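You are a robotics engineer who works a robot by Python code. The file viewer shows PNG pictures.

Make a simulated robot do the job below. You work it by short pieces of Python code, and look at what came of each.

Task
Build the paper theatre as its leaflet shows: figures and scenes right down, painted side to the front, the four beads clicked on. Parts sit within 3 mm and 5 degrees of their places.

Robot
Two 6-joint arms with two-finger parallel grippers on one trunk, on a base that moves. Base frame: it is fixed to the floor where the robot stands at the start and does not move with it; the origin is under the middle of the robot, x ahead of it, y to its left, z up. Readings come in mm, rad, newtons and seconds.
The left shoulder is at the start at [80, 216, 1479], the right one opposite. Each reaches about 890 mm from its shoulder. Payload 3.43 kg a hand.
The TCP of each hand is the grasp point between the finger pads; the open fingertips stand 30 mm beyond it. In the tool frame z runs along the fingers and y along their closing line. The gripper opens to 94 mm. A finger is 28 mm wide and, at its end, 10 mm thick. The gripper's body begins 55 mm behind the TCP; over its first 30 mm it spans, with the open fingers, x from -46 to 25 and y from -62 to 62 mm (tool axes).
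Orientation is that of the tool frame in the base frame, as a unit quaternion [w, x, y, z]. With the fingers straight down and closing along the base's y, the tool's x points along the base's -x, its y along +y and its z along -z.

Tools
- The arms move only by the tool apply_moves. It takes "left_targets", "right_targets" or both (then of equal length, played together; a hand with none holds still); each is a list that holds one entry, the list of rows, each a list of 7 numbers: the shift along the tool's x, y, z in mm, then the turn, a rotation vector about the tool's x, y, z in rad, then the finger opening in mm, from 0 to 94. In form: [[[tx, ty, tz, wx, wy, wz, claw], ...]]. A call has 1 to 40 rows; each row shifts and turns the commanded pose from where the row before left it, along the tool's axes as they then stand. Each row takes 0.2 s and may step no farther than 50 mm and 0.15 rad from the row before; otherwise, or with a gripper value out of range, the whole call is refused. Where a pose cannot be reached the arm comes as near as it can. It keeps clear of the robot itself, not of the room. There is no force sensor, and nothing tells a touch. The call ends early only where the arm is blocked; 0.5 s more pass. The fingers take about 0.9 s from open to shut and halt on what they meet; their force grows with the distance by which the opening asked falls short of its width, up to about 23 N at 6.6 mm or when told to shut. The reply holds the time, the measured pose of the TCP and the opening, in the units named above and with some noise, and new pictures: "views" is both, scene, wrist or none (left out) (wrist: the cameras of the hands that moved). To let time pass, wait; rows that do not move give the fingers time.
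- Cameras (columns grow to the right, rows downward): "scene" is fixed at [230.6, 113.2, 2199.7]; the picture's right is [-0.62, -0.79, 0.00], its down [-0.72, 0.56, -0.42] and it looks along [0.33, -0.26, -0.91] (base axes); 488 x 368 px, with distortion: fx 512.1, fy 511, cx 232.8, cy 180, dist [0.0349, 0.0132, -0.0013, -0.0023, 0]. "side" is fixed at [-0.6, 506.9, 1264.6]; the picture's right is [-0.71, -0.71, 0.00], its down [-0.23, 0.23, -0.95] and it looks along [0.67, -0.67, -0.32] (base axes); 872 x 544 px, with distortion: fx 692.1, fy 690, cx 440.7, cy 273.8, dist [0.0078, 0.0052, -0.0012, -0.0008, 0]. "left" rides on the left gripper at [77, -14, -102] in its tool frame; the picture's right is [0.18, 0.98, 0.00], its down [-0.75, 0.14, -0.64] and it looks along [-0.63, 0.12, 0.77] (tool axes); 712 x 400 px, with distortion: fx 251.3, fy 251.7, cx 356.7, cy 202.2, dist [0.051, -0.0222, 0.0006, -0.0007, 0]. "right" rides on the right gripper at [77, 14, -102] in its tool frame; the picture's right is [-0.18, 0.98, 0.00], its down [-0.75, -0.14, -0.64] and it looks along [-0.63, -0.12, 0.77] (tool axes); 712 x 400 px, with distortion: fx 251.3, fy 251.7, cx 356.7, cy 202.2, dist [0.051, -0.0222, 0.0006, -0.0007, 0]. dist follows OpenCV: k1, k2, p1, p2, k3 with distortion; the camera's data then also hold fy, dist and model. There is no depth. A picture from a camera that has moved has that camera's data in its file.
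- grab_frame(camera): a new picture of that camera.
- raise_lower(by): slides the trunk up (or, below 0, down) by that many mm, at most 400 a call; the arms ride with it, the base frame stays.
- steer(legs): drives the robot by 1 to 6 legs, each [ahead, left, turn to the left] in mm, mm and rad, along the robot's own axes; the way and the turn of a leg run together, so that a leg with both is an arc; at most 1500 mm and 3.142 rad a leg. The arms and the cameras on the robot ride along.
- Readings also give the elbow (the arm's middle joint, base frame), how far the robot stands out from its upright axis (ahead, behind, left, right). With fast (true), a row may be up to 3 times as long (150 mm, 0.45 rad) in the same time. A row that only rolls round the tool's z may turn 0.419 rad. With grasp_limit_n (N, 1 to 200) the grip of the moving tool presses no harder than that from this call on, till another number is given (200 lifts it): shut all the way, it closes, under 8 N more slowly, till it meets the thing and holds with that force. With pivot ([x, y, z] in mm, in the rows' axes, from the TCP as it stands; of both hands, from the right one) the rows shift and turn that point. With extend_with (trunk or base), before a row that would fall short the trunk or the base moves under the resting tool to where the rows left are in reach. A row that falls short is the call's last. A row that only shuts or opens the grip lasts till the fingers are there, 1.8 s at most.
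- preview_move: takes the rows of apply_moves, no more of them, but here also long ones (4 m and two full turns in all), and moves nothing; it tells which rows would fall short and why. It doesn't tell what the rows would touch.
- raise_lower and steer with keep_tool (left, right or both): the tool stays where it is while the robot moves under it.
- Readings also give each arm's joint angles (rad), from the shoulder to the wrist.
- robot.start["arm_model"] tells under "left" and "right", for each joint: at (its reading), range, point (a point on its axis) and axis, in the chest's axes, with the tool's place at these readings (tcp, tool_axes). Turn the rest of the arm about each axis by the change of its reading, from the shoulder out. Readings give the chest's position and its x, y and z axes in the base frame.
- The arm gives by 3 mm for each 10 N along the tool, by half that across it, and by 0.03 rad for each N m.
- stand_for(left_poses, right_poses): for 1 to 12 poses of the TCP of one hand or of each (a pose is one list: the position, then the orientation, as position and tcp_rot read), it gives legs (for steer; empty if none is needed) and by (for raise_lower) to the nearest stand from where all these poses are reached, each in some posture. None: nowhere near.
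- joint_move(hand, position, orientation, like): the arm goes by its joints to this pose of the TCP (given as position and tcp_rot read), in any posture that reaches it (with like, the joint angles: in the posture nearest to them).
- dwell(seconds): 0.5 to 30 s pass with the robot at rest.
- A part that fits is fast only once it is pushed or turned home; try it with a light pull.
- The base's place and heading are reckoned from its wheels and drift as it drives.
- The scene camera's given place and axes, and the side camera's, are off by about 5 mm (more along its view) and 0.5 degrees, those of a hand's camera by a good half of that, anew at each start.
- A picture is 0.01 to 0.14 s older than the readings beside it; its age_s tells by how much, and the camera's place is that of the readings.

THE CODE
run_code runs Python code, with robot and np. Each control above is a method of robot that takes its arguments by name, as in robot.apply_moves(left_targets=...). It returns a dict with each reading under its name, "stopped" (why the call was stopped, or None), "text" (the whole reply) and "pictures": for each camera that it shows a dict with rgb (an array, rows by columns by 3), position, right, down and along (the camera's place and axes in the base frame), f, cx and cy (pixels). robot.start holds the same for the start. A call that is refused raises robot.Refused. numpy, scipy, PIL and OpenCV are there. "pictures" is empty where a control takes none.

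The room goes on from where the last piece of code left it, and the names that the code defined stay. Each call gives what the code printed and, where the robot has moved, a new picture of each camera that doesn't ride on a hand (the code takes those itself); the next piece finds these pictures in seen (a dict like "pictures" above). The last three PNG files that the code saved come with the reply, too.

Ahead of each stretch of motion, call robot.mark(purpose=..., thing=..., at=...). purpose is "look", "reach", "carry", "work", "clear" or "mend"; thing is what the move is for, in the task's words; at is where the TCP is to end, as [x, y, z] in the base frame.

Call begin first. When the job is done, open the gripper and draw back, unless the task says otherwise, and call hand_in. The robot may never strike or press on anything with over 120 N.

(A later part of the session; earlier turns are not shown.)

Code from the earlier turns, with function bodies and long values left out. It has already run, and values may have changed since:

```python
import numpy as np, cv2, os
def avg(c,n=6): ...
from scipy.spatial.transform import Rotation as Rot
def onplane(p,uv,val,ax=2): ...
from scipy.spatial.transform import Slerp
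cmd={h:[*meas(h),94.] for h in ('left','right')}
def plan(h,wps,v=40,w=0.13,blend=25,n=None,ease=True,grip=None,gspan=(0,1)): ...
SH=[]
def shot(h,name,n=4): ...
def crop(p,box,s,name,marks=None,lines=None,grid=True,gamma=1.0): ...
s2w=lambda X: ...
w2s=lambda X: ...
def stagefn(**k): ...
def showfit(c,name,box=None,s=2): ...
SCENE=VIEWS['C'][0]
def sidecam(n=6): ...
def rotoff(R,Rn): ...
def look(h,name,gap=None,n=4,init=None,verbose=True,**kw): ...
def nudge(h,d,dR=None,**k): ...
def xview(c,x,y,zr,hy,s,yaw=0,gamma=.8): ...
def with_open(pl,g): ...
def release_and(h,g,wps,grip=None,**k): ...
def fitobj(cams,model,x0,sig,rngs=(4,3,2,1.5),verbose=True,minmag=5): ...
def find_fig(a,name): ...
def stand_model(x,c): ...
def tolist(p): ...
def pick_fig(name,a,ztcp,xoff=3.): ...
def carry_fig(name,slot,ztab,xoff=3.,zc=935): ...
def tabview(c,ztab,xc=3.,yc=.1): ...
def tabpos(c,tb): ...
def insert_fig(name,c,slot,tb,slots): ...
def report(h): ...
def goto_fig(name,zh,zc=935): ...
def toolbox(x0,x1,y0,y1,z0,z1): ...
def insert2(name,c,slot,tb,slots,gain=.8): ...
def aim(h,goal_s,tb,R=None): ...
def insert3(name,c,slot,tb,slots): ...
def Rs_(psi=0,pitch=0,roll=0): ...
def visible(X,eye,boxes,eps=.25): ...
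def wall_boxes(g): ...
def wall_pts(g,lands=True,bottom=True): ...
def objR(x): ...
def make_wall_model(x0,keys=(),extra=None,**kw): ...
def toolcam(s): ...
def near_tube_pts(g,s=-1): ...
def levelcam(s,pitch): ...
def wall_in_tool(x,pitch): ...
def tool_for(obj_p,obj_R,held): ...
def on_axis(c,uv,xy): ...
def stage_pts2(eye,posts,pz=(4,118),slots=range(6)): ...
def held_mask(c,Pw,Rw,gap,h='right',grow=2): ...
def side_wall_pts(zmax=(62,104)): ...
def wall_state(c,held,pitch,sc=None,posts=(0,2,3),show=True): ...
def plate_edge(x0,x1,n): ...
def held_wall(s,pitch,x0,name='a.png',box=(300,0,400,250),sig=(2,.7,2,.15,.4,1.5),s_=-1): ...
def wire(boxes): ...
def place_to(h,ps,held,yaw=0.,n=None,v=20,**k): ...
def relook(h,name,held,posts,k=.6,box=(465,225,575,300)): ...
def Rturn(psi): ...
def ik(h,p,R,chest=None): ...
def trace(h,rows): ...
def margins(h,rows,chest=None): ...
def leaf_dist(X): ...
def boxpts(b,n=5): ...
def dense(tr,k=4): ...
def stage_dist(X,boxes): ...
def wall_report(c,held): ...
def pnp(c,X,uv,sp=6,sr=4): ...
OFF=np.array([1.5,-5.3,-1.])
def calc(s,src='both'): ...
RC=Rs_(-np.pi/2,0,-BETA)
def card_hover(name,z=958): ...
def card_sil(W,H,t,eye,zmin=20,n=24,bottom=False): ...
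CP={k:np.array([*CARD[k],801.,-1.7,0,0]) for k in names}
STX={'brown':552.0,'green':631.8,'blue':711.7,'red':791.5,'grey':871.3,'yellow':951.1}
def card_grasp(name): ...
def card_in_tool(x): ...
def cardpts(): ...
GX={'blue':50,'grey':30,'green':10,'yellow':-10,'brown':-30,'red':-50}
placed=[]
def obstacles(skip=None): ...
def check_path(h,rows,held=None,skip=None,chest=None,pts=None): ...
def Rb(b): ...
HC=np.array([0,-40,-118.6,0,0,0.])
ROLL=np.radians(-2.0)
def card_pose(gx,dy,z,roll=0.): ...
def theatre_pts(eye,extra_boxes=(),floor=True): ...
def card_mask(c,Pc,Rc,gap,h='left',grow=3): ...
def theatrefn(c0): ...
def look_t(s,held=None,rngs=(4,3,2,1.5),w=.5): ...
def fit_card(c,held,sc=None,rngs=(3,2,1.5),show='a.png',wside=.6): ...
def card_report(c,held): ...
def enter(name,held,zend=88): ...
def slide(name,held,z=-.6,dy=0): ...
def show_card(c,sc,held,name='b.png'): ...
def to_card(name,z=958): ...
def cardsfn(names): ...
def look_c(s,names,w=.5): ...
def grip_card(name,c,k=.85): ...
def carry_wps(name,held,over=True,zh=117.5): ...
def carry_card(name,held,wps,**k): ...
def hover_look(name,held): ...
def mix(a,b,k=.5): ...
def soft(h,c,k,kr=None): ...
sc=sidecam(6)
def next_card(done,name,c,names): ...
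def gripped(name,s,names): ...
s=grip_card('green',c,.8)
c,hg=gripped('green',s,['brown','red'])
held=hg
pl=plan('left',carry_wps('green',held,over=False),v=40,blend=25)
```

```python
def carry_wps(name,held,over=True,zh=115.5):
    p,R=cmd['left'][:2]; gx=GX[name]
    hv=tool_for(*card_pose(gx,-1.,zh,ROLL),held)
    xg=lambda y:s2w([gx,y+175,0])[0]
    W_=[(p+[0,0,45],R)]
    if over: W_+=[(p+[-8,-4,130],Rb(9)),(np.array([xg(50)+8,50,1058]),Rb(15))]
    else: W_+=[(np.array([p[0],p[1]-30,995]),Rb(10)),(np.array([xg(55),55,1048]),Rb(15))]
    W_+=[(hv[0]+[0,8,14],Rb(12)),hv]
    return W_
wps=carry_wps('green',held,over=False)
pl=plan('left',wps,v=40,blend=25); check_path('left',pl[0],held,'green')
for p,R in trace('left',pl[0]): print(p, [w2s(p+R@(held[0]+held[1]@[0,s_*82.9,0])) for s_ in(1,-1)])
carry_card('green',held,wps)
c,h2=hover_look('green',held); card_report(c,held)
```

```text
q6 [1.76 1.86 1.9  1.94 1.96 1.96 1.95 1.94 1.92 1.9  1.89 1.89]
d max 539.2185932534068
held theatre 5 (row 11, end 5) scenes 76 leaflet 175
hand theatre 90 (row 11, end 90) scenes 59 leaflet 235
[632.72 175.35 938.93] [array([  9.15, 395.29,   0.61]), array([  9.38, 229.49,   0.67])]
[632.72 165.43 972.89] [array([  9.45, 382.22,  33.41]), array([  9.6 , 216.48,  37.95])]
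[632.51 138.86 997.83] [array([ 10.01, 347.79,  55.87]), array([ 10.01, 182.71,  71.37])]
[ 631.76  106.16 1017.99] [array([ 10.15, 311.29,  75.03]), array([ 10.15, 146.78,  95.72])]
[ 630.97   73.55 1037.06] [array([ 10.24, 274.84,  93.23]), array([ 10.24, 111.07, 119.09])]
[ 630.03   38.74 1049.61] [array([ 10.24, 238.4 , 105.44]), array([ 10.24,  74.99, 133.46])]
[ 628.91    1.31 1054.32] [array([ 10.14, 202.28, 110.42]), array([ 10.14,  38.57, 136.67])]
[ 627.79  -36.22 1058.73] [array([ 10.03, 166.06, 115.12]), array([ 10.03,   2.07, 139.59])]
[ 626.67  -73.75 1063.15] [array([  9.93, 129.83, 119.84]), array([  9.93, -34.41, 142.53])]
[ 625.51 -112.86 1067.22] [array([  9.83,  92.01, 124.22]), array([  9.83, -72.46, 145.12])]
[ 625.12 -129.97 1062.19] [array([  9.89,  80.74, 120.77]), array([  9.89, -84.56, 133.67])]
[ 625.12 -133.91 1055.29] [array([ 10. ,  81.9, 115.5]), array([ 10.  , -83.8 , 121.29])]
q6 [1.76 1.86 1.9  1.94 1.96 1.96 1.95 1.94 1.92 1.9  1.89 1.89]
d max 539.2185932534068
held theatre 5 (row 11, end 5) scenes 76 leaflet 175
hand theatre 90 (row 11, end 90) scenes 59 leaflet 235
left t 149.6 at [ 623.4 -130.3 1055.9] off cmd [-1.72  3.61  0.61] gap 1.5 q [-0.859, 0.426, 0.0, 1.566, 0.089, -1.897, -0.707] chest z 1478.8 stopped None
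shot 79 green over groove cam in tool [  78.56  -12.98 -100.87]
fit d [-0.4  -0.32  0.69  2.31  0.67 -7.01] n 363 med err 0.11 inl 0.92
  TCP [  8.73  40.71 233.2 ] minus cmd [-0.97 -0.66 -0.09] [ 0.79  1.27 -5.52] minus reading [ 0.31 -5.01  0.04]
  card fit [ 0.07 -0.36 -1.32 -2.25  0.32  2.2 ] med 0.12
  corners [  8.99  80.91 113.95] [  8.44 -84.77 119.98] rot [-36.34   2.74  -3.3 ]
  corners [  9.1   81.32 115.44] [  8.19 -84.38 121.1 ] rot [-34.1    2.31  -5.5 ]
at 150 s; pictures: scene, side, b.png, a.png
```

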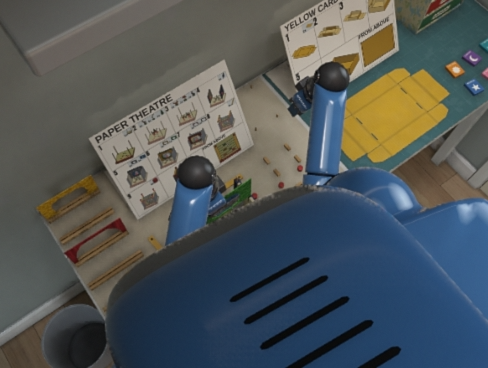

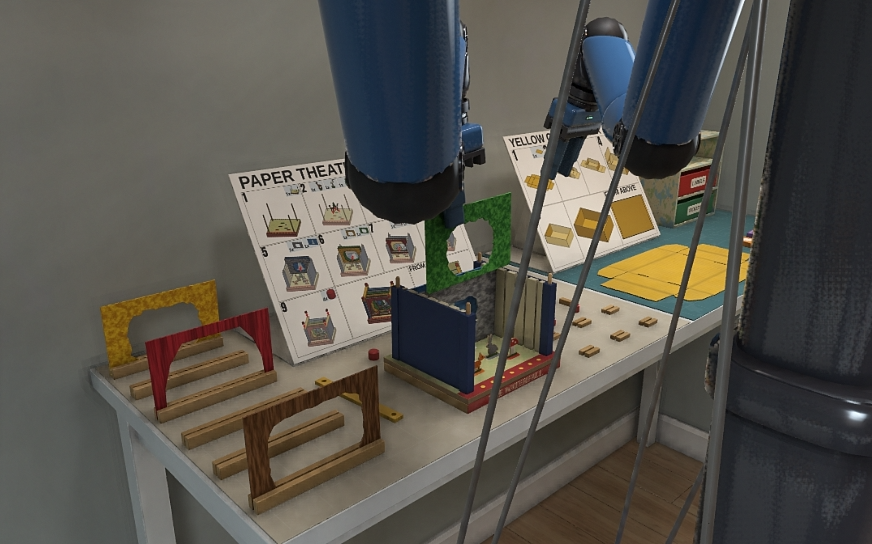

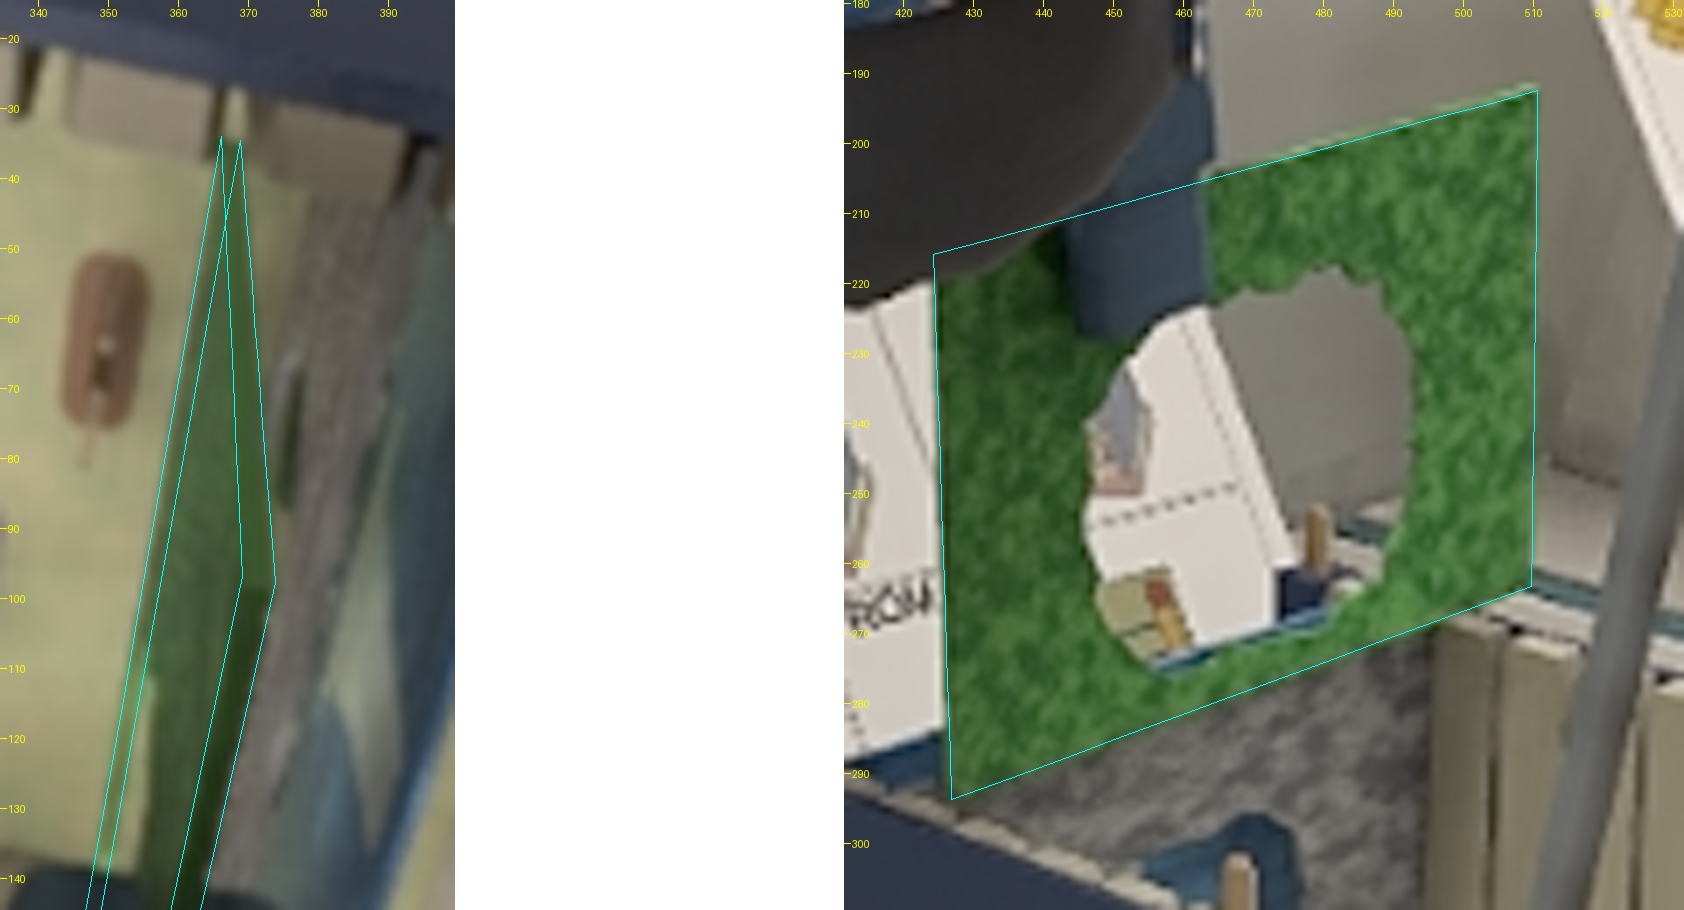

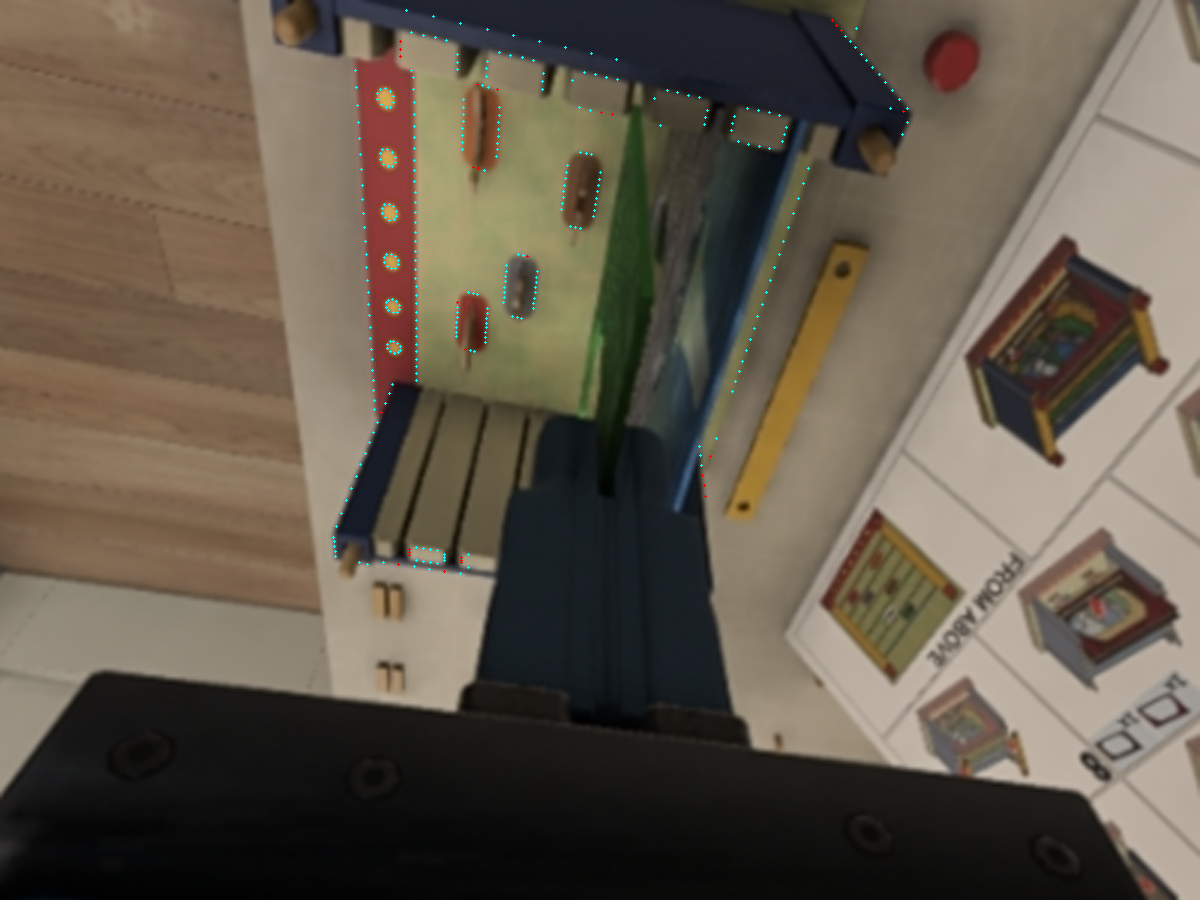

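```python
held=mix(hg,h2,.5); soft('left',c,.75,.7)
def enter_look(name,held):
    r=enter(name,held)
    s=shot('left','in',n=4); c=look_t(s,held); card_report(c,held); sc=sidecam(6)
    show_card(c,sc,held); showfit(c,'a.png',box=(156,0,556,300),s=3); return c
c=enter_look('green',held)
```

```text
left t 151.7 at [ 624.9 -133.3 1027.5] off cmd [-0.12  3.65  0.5 ] gap 1.5 q [-0.867, 0.435, 0.0, 1.463, 0.059, -1.836, -0.707] chest z 1478.3 stopped None
shot 80 in cam in tool [  78.44  -12.4  -102.65]
fit d [-0.8  -0.04  0.61  4.4  -6.75 -4.49] n 370 med err 0.12 inl 0.90
  TCP [ 10.18  38.23 205.16] minus cmd [ 0.49 -0.1   0.16] [ 6.53 -4.76  0.54] minus reading [-0.06 -4.51 -0.56]
  corners [11.   83.58 88.46] [ 11.1  -82.22  87.36] rot [ 6.53 -4.76  0.54]
at 152 s; pictures: scene, side, b.png, a.png
```

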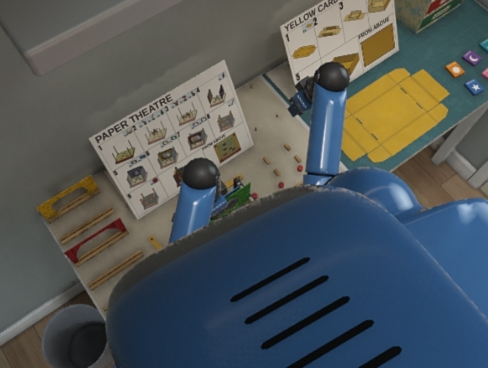

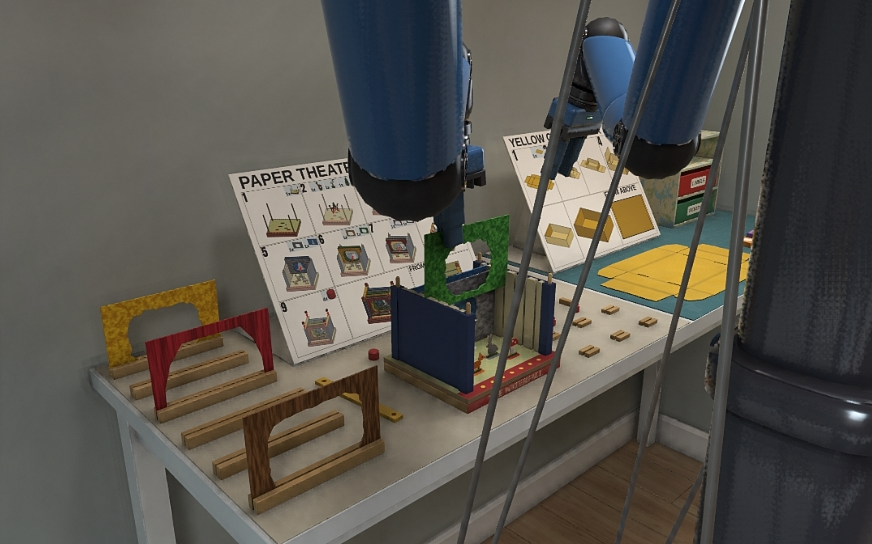

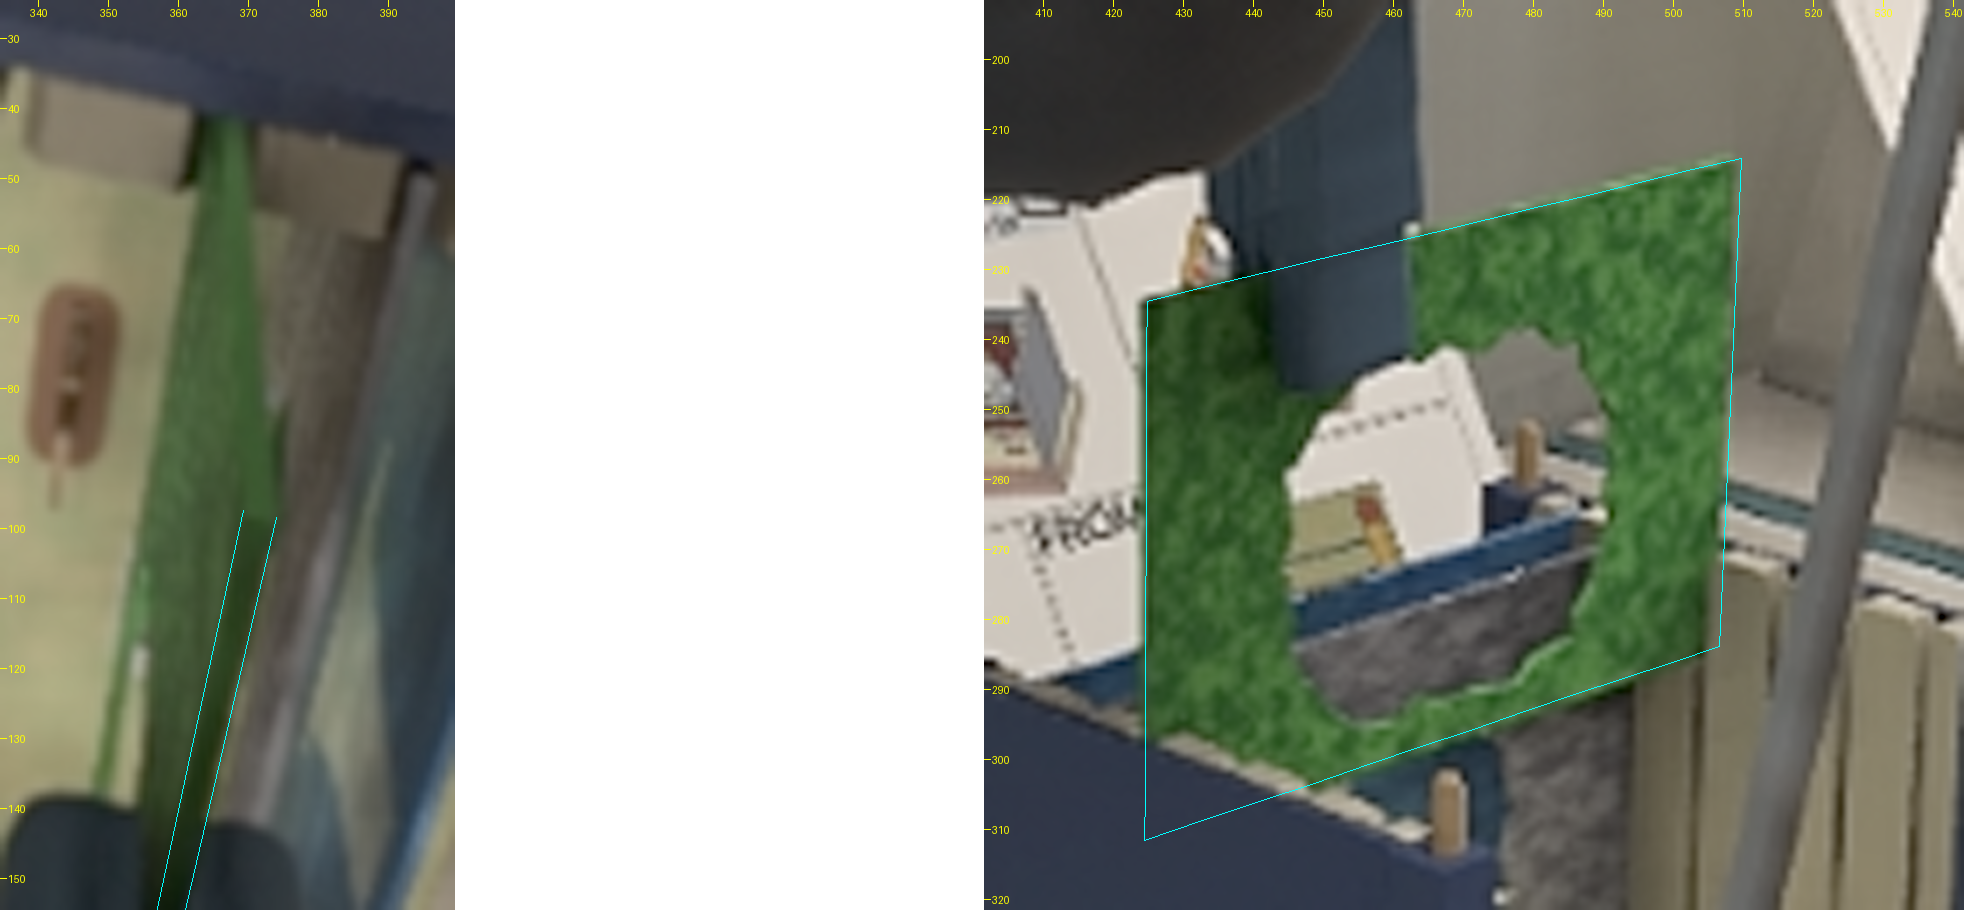

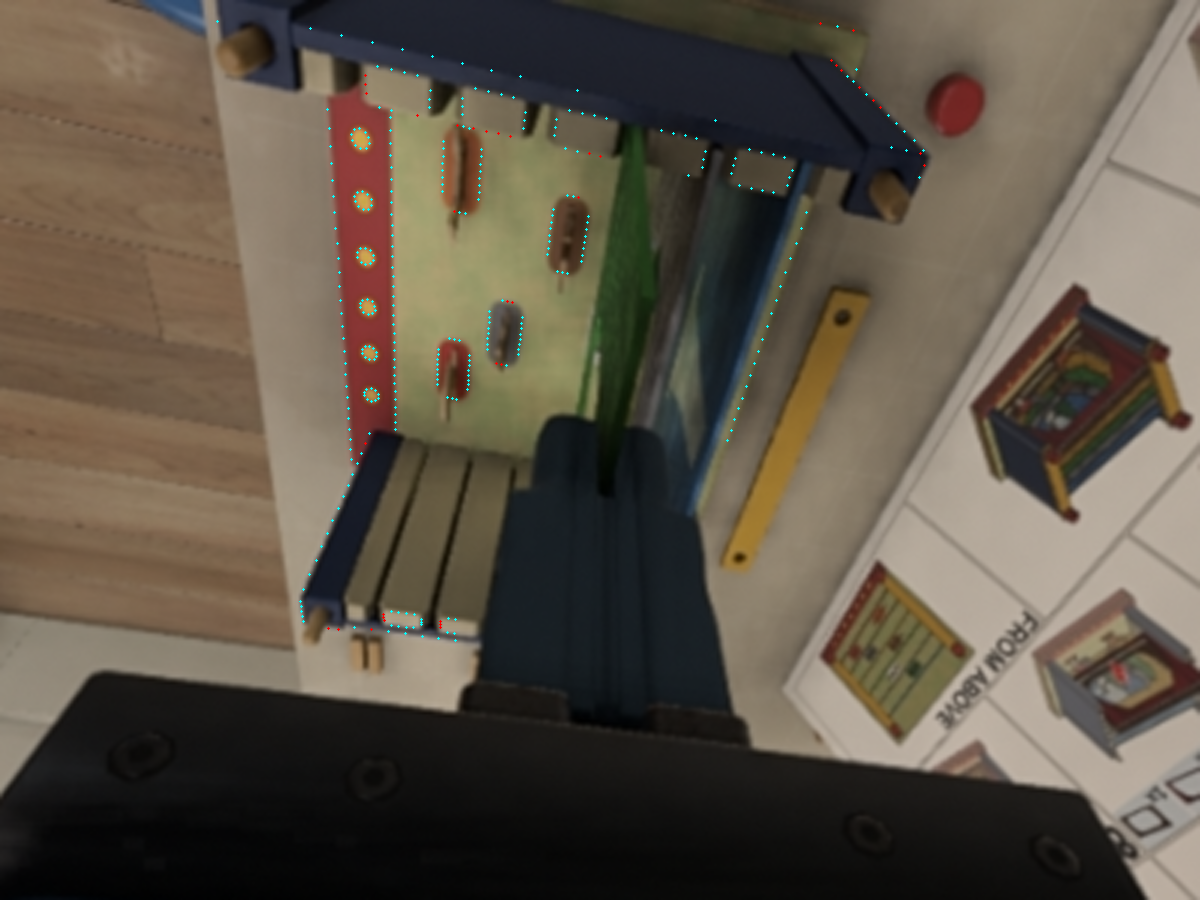

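```python
def slide_look(name,c,held):
    soft('left',c,.7,.6); r=slide(name,held)
    s=shot('left','down',n=4); c=look_t(s,held); card_report(c,held); sc=sidecam(6)
    show_card(c,sc,held); showfit(c,'a.png',box=(156,0,556,300),s=3); return c
c=slide_look('green',c,held)
g=card_grasp('yellow'); hv=card_hover('yellow')
for z in(1479,1400,1360,1340,1320,1310,1290):
    print(z,[ (round(o['d']),round(o['q6'],2)) for o in [ik('left',p-OFF,R,[224,50,z]) for p,R in((g,RC),(hv,RC),(g+[0,0,45],RC),(g+[-8,-4,130],Rb(9)),(g+[-100,-4,130],Rb(9)))]])
```

```text
left t 153.7 at [ 624.3 -133.1  939.8] off cmd [-0.72  3.85  1.4 ] gap 1.5 q [-0.869, 0.41, 0.0, 1.225, 0.059, -1.571, -0.721] chest z 1479.1 stopped None
shot 81 down cam in tool [  79.15  -13.96 -102.16]
fit d [ 0.41  0.04  0.72  1.67  0.75 -4.92] n 271 med err 0.13 inl 0.92
  TCP [ 10.08  38.29 117.18] minus cmd [ 0.39 -0.04  0.77] [1.5  1.9  0.03] minus reading [ 0.92 -4.96 -0.64]
  corners [10.17 83.03  0.24] [ 10.17 -82.77  -0.  ] rot [1.5  1.9  0.03]
1479 [(742, 9), (721, 9), (722, 9), (682, np.float64(1.42)), (596, np.float64(1.83))]
1400 [(708, 9), (690, 9), (691, 9), (660, np.float64(1.73)), (571, np.float64(2.03))]
1360 [(693, 9), (677, np.float64(1.53)), (679, np.float64(1.52)), (652, np.float64(1.83)), (562, np.float64(2.13))]
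1340 [(687, 9), (672, np.float64(1.62)), (674, np.float64(1.61)), (649, np.float64(1.88)), (559, np.float64(2.17))]
1320 [(681, np.float64(1.5)), (667, np.float64(1.68)), (669, np.float64(1.68)), (647, np.float64(1.92)), (556, np.float64(2.21))]
1310 [(678, np.float64(1.55)), (664, np.float64(1.71)), (667, np.float64(1.71)), (646, np.float64(1.94)), (555, np.float64(2.23))]
1290 [(673, np.float64(1.63)), (660, np.float64(1.77)), (663, np.float64(1.76)), (644, np.float64(1.98)), (553, np.float64(2.27))]
at 154 s; pictures: scene, side, b.png, a.png
```

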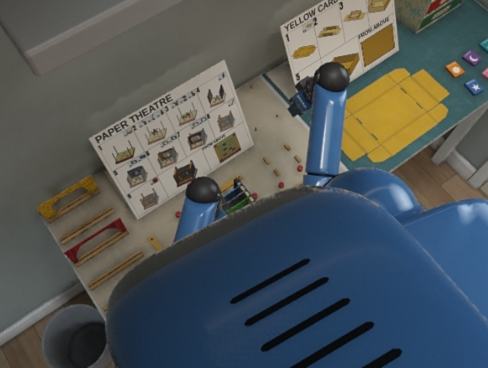

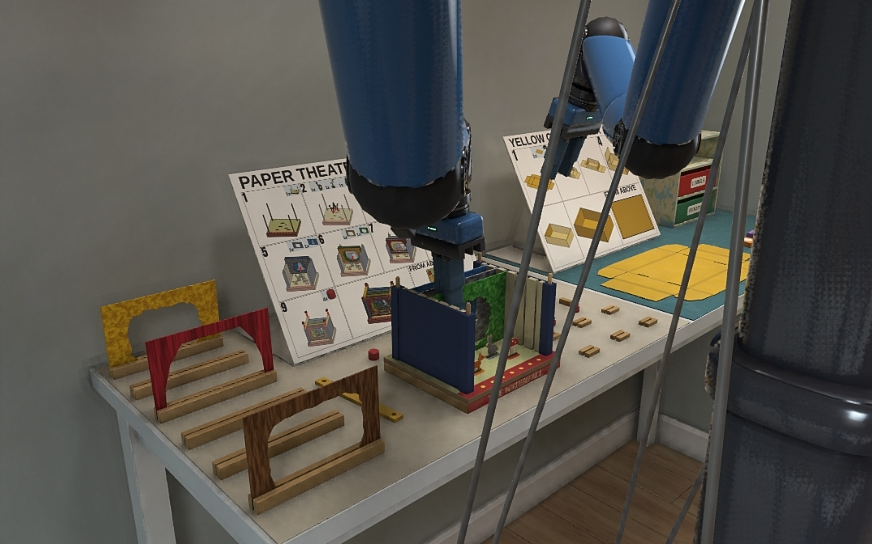

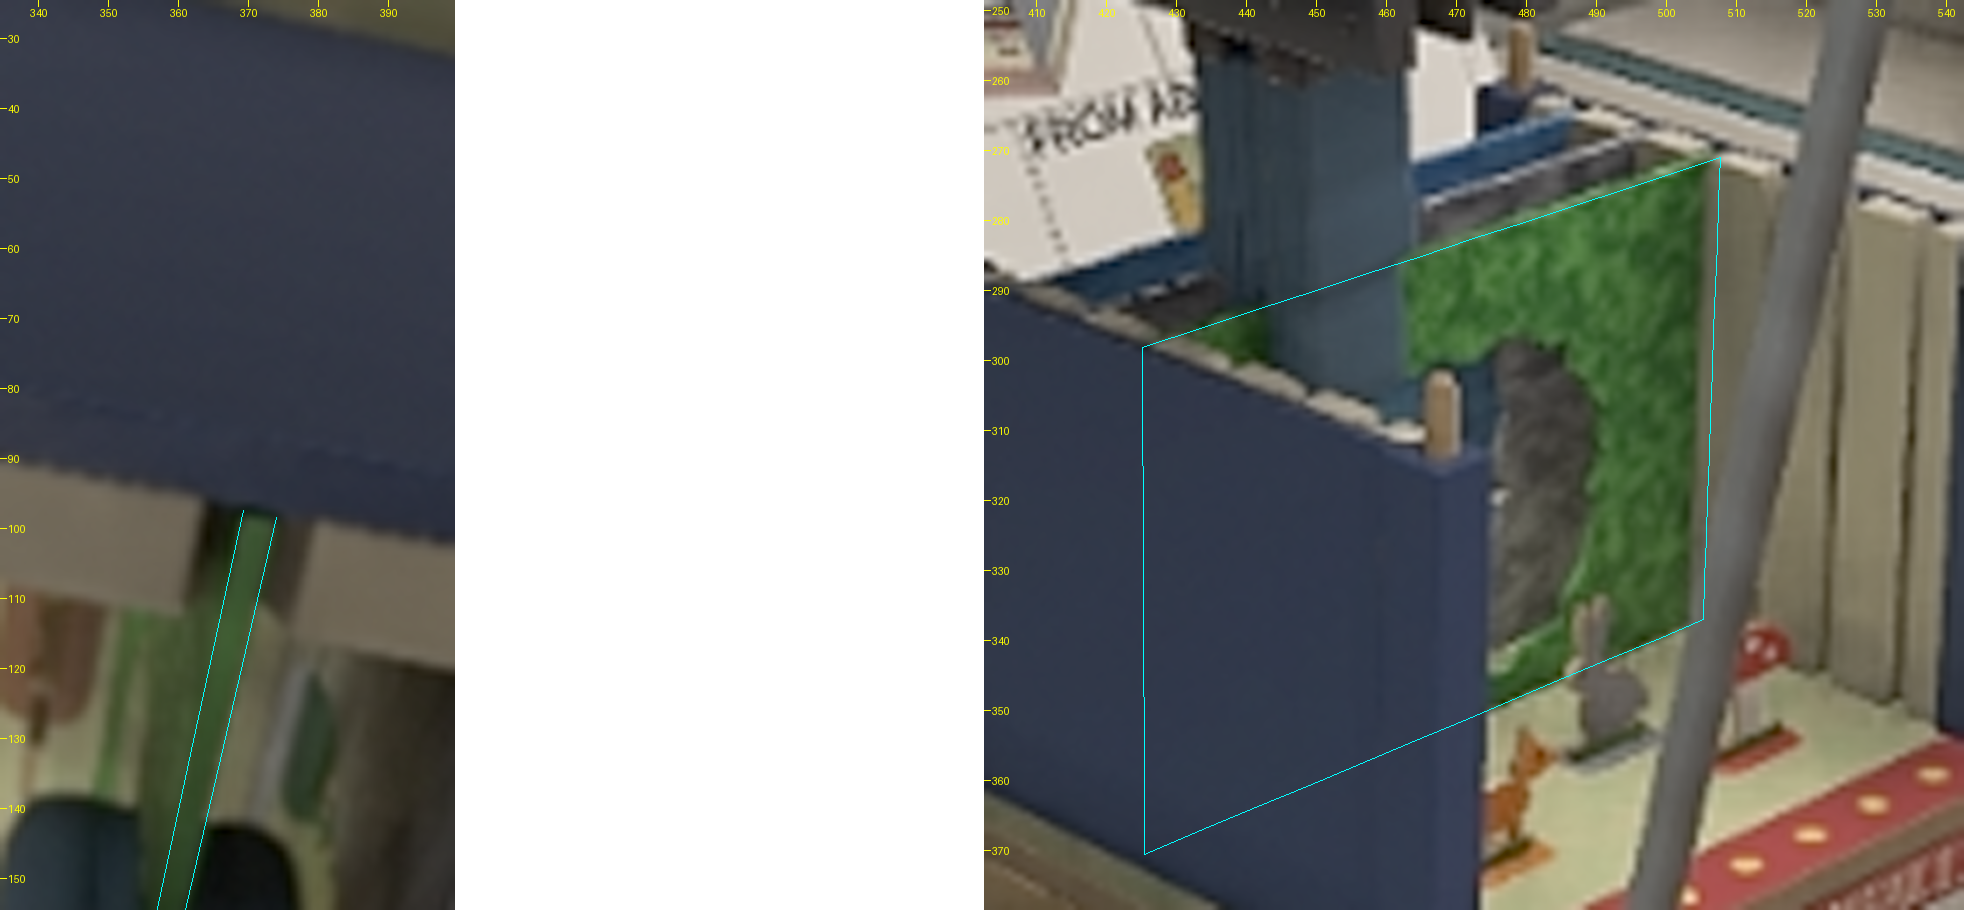

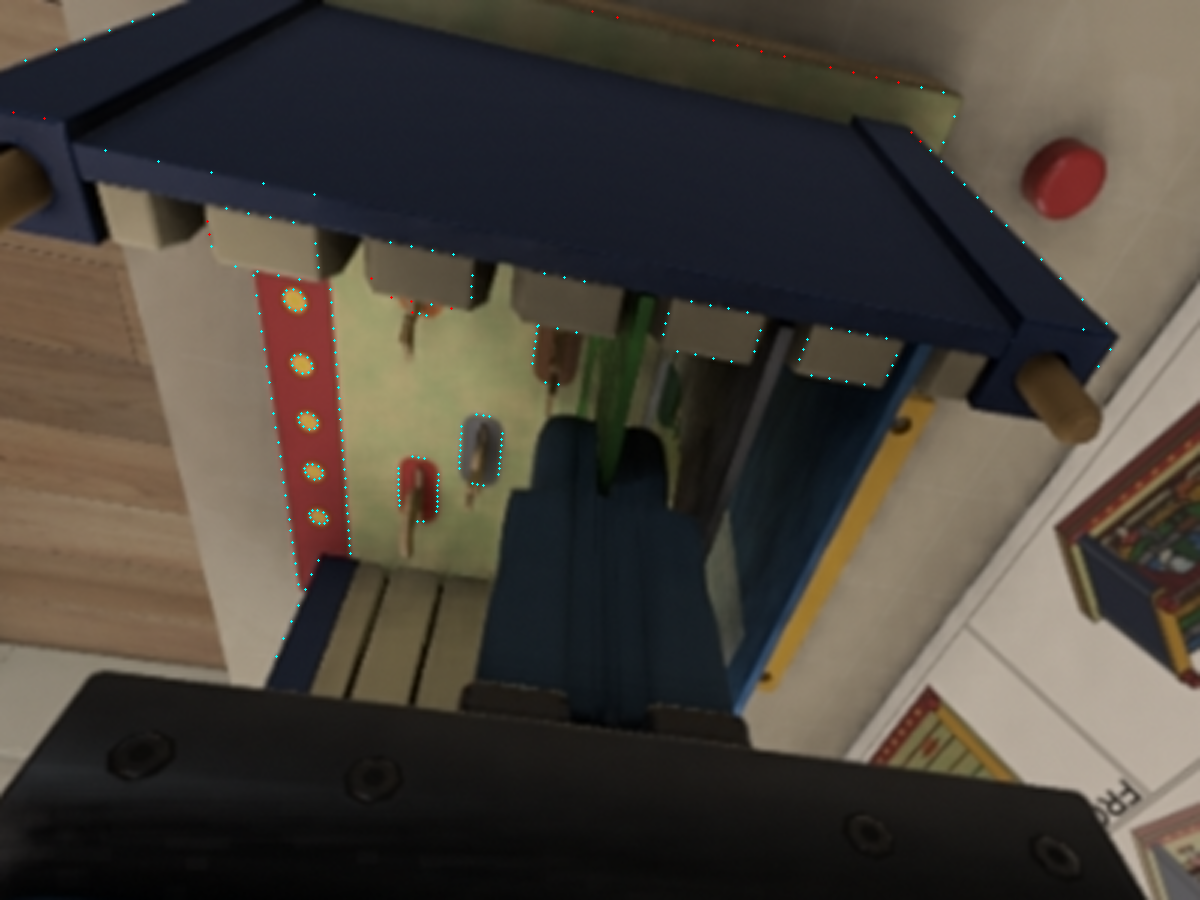

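```python
c71=SH[71]['vis']; c72=SH[72]['vis']
crop(c71,(0,0,712,400),2,'a.png',gamma=.6)
scn=dict(SCENE); scn['rgb']=avg('scene',6)['rgb']; crop(scn,(0,0,300,368),3.5,'b.png',gamma=.7)
sc=sidecam(6); crop(sc,(0,0,872,544),1.7,'c.png',gamma=.6,grid=False)
for uv in[(519,56),(516,60),(498,97)]: print(onplane(c71,uv,800.7))
```

```text
[1003.09  219.36  800.7 ]
[1002.45  216.15  800.7 ]
[1004.89  184.5   800.7 ]
at 154 s; pictures: a.png, b.png, c.png
```

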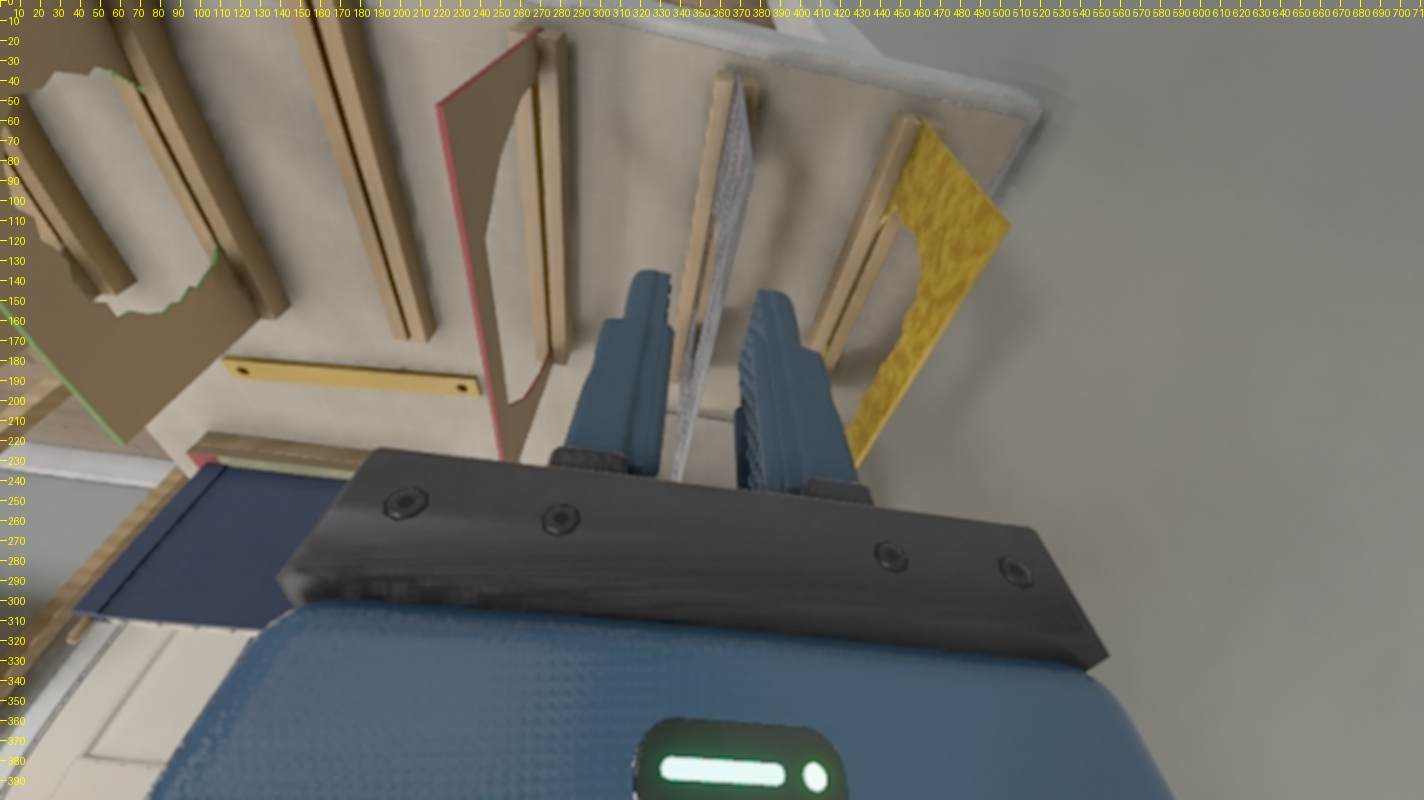

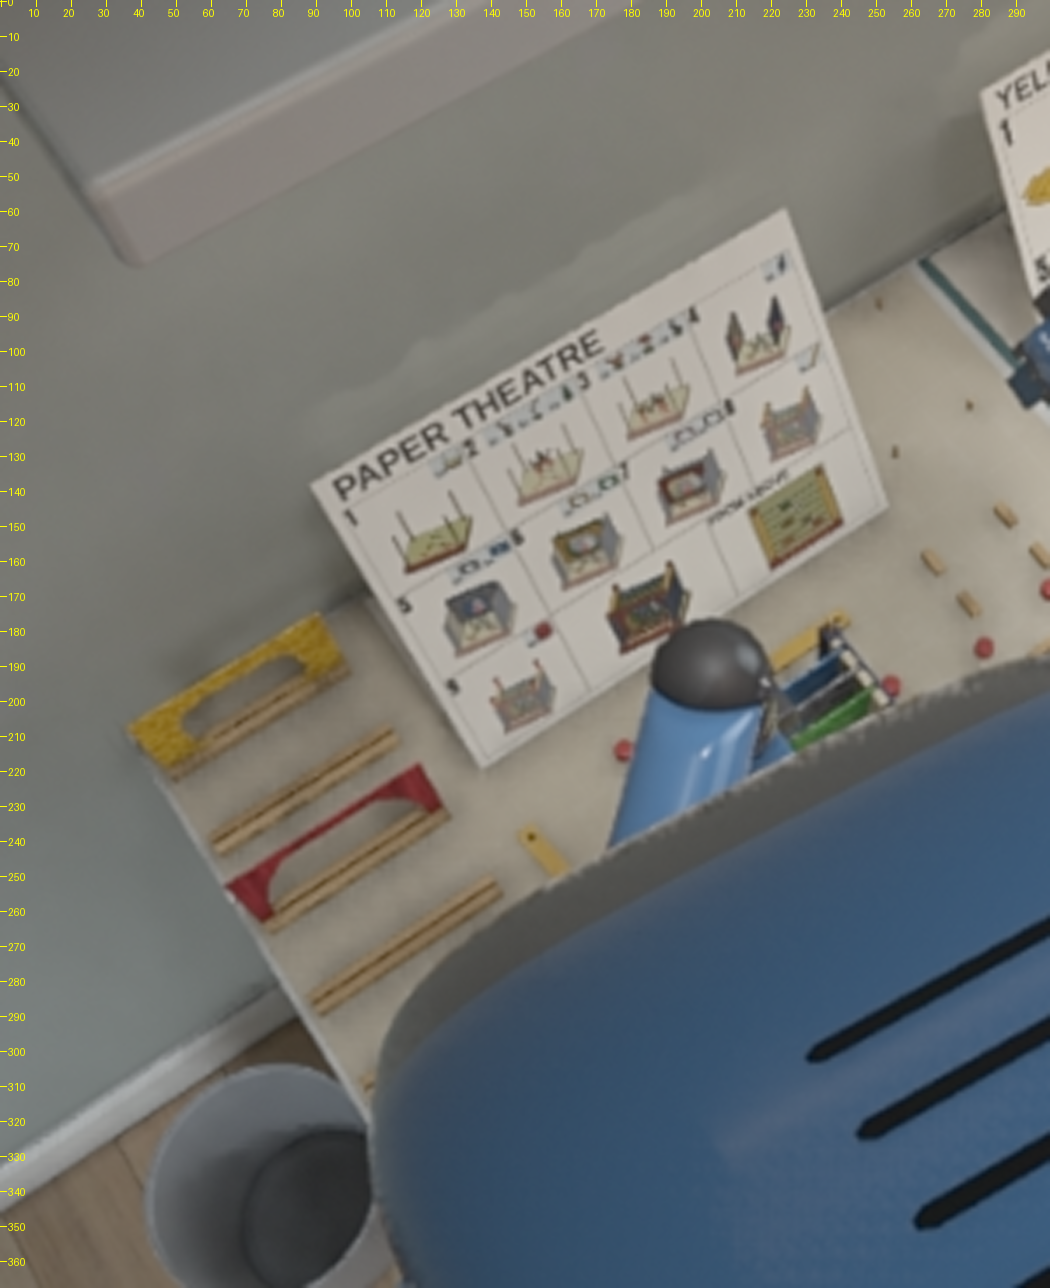

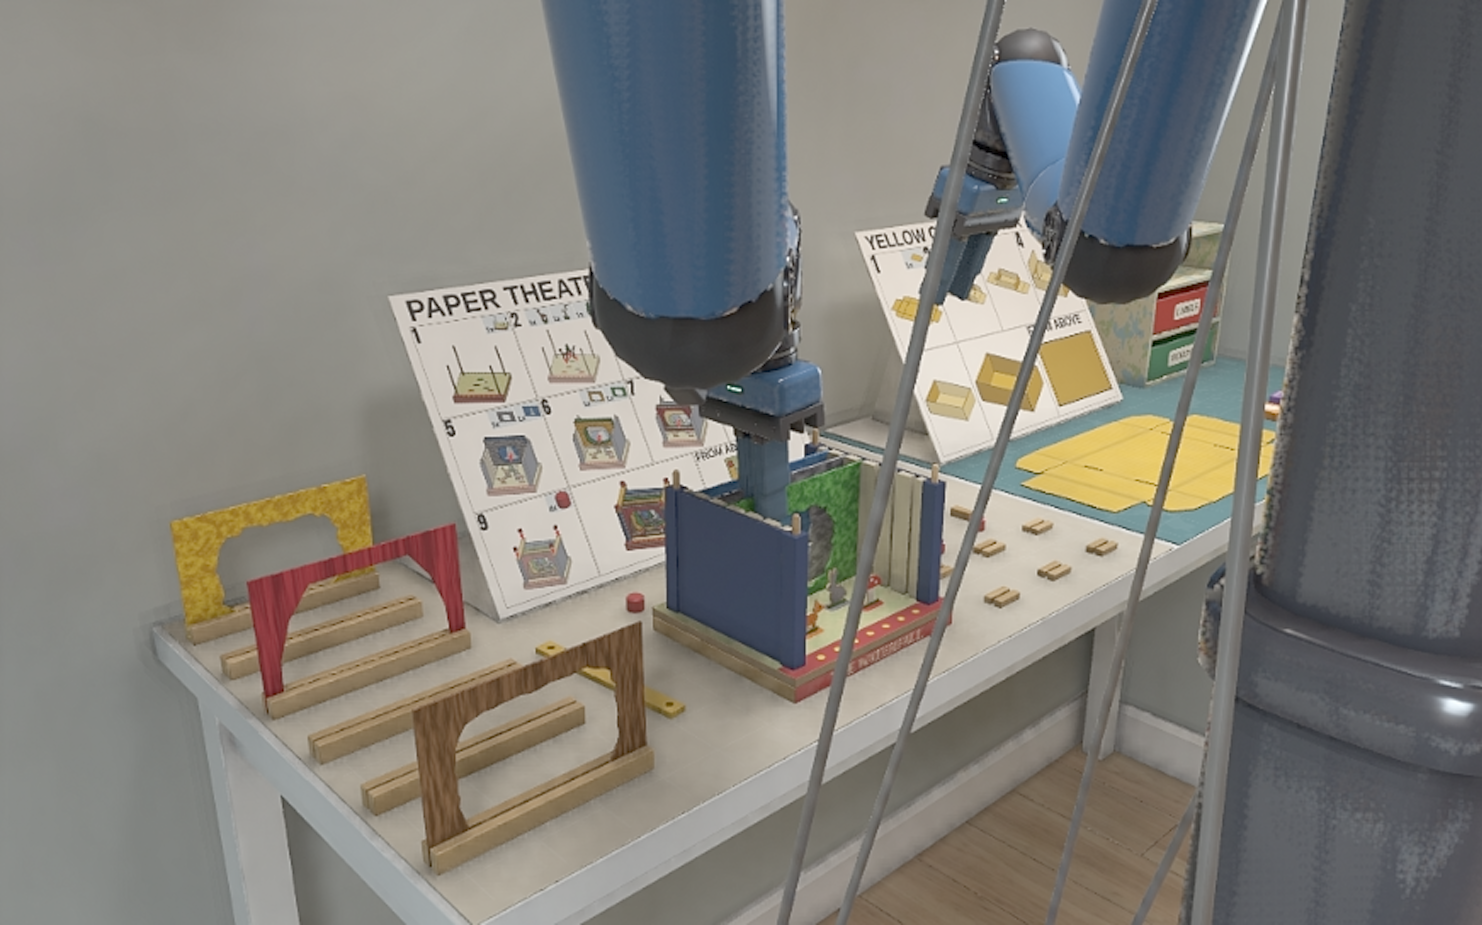

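```python
crop(scn,(0,270,100,368),9,'a.png',gamma=.7); crop(sc,(470,400,720,544),6,'b.png',gamma=.7)
for uv in[(3,345),(30,328),(60,309),(82,294)]: print('scene floor',onplane(scn,uv,0))
for uv in[(885/1.7,912/1.7),(1075/1.7,755/1.7),(1000/1.7,817/1.7)]: print('side floor',onplane(sc,uv,0))
crop(scn,(0,0,200,120),6,'c.png',gamma=.7)
```

```text
scene floor [1006.37  681.12    0.  ]
scene floor [999.69 564.41   0.  ]
scene floor [992.38 429.74   0.  ]
scene floor [990.78 325.43   0.  ]
side floor [ 918.77 -717.12    0.  ]
side floor [  939.9  -1320.92     0.  ]
side floor [  930.42 -1052.41     0.  ]
at 154 s; pictures: a.png, b.png, c.png
```

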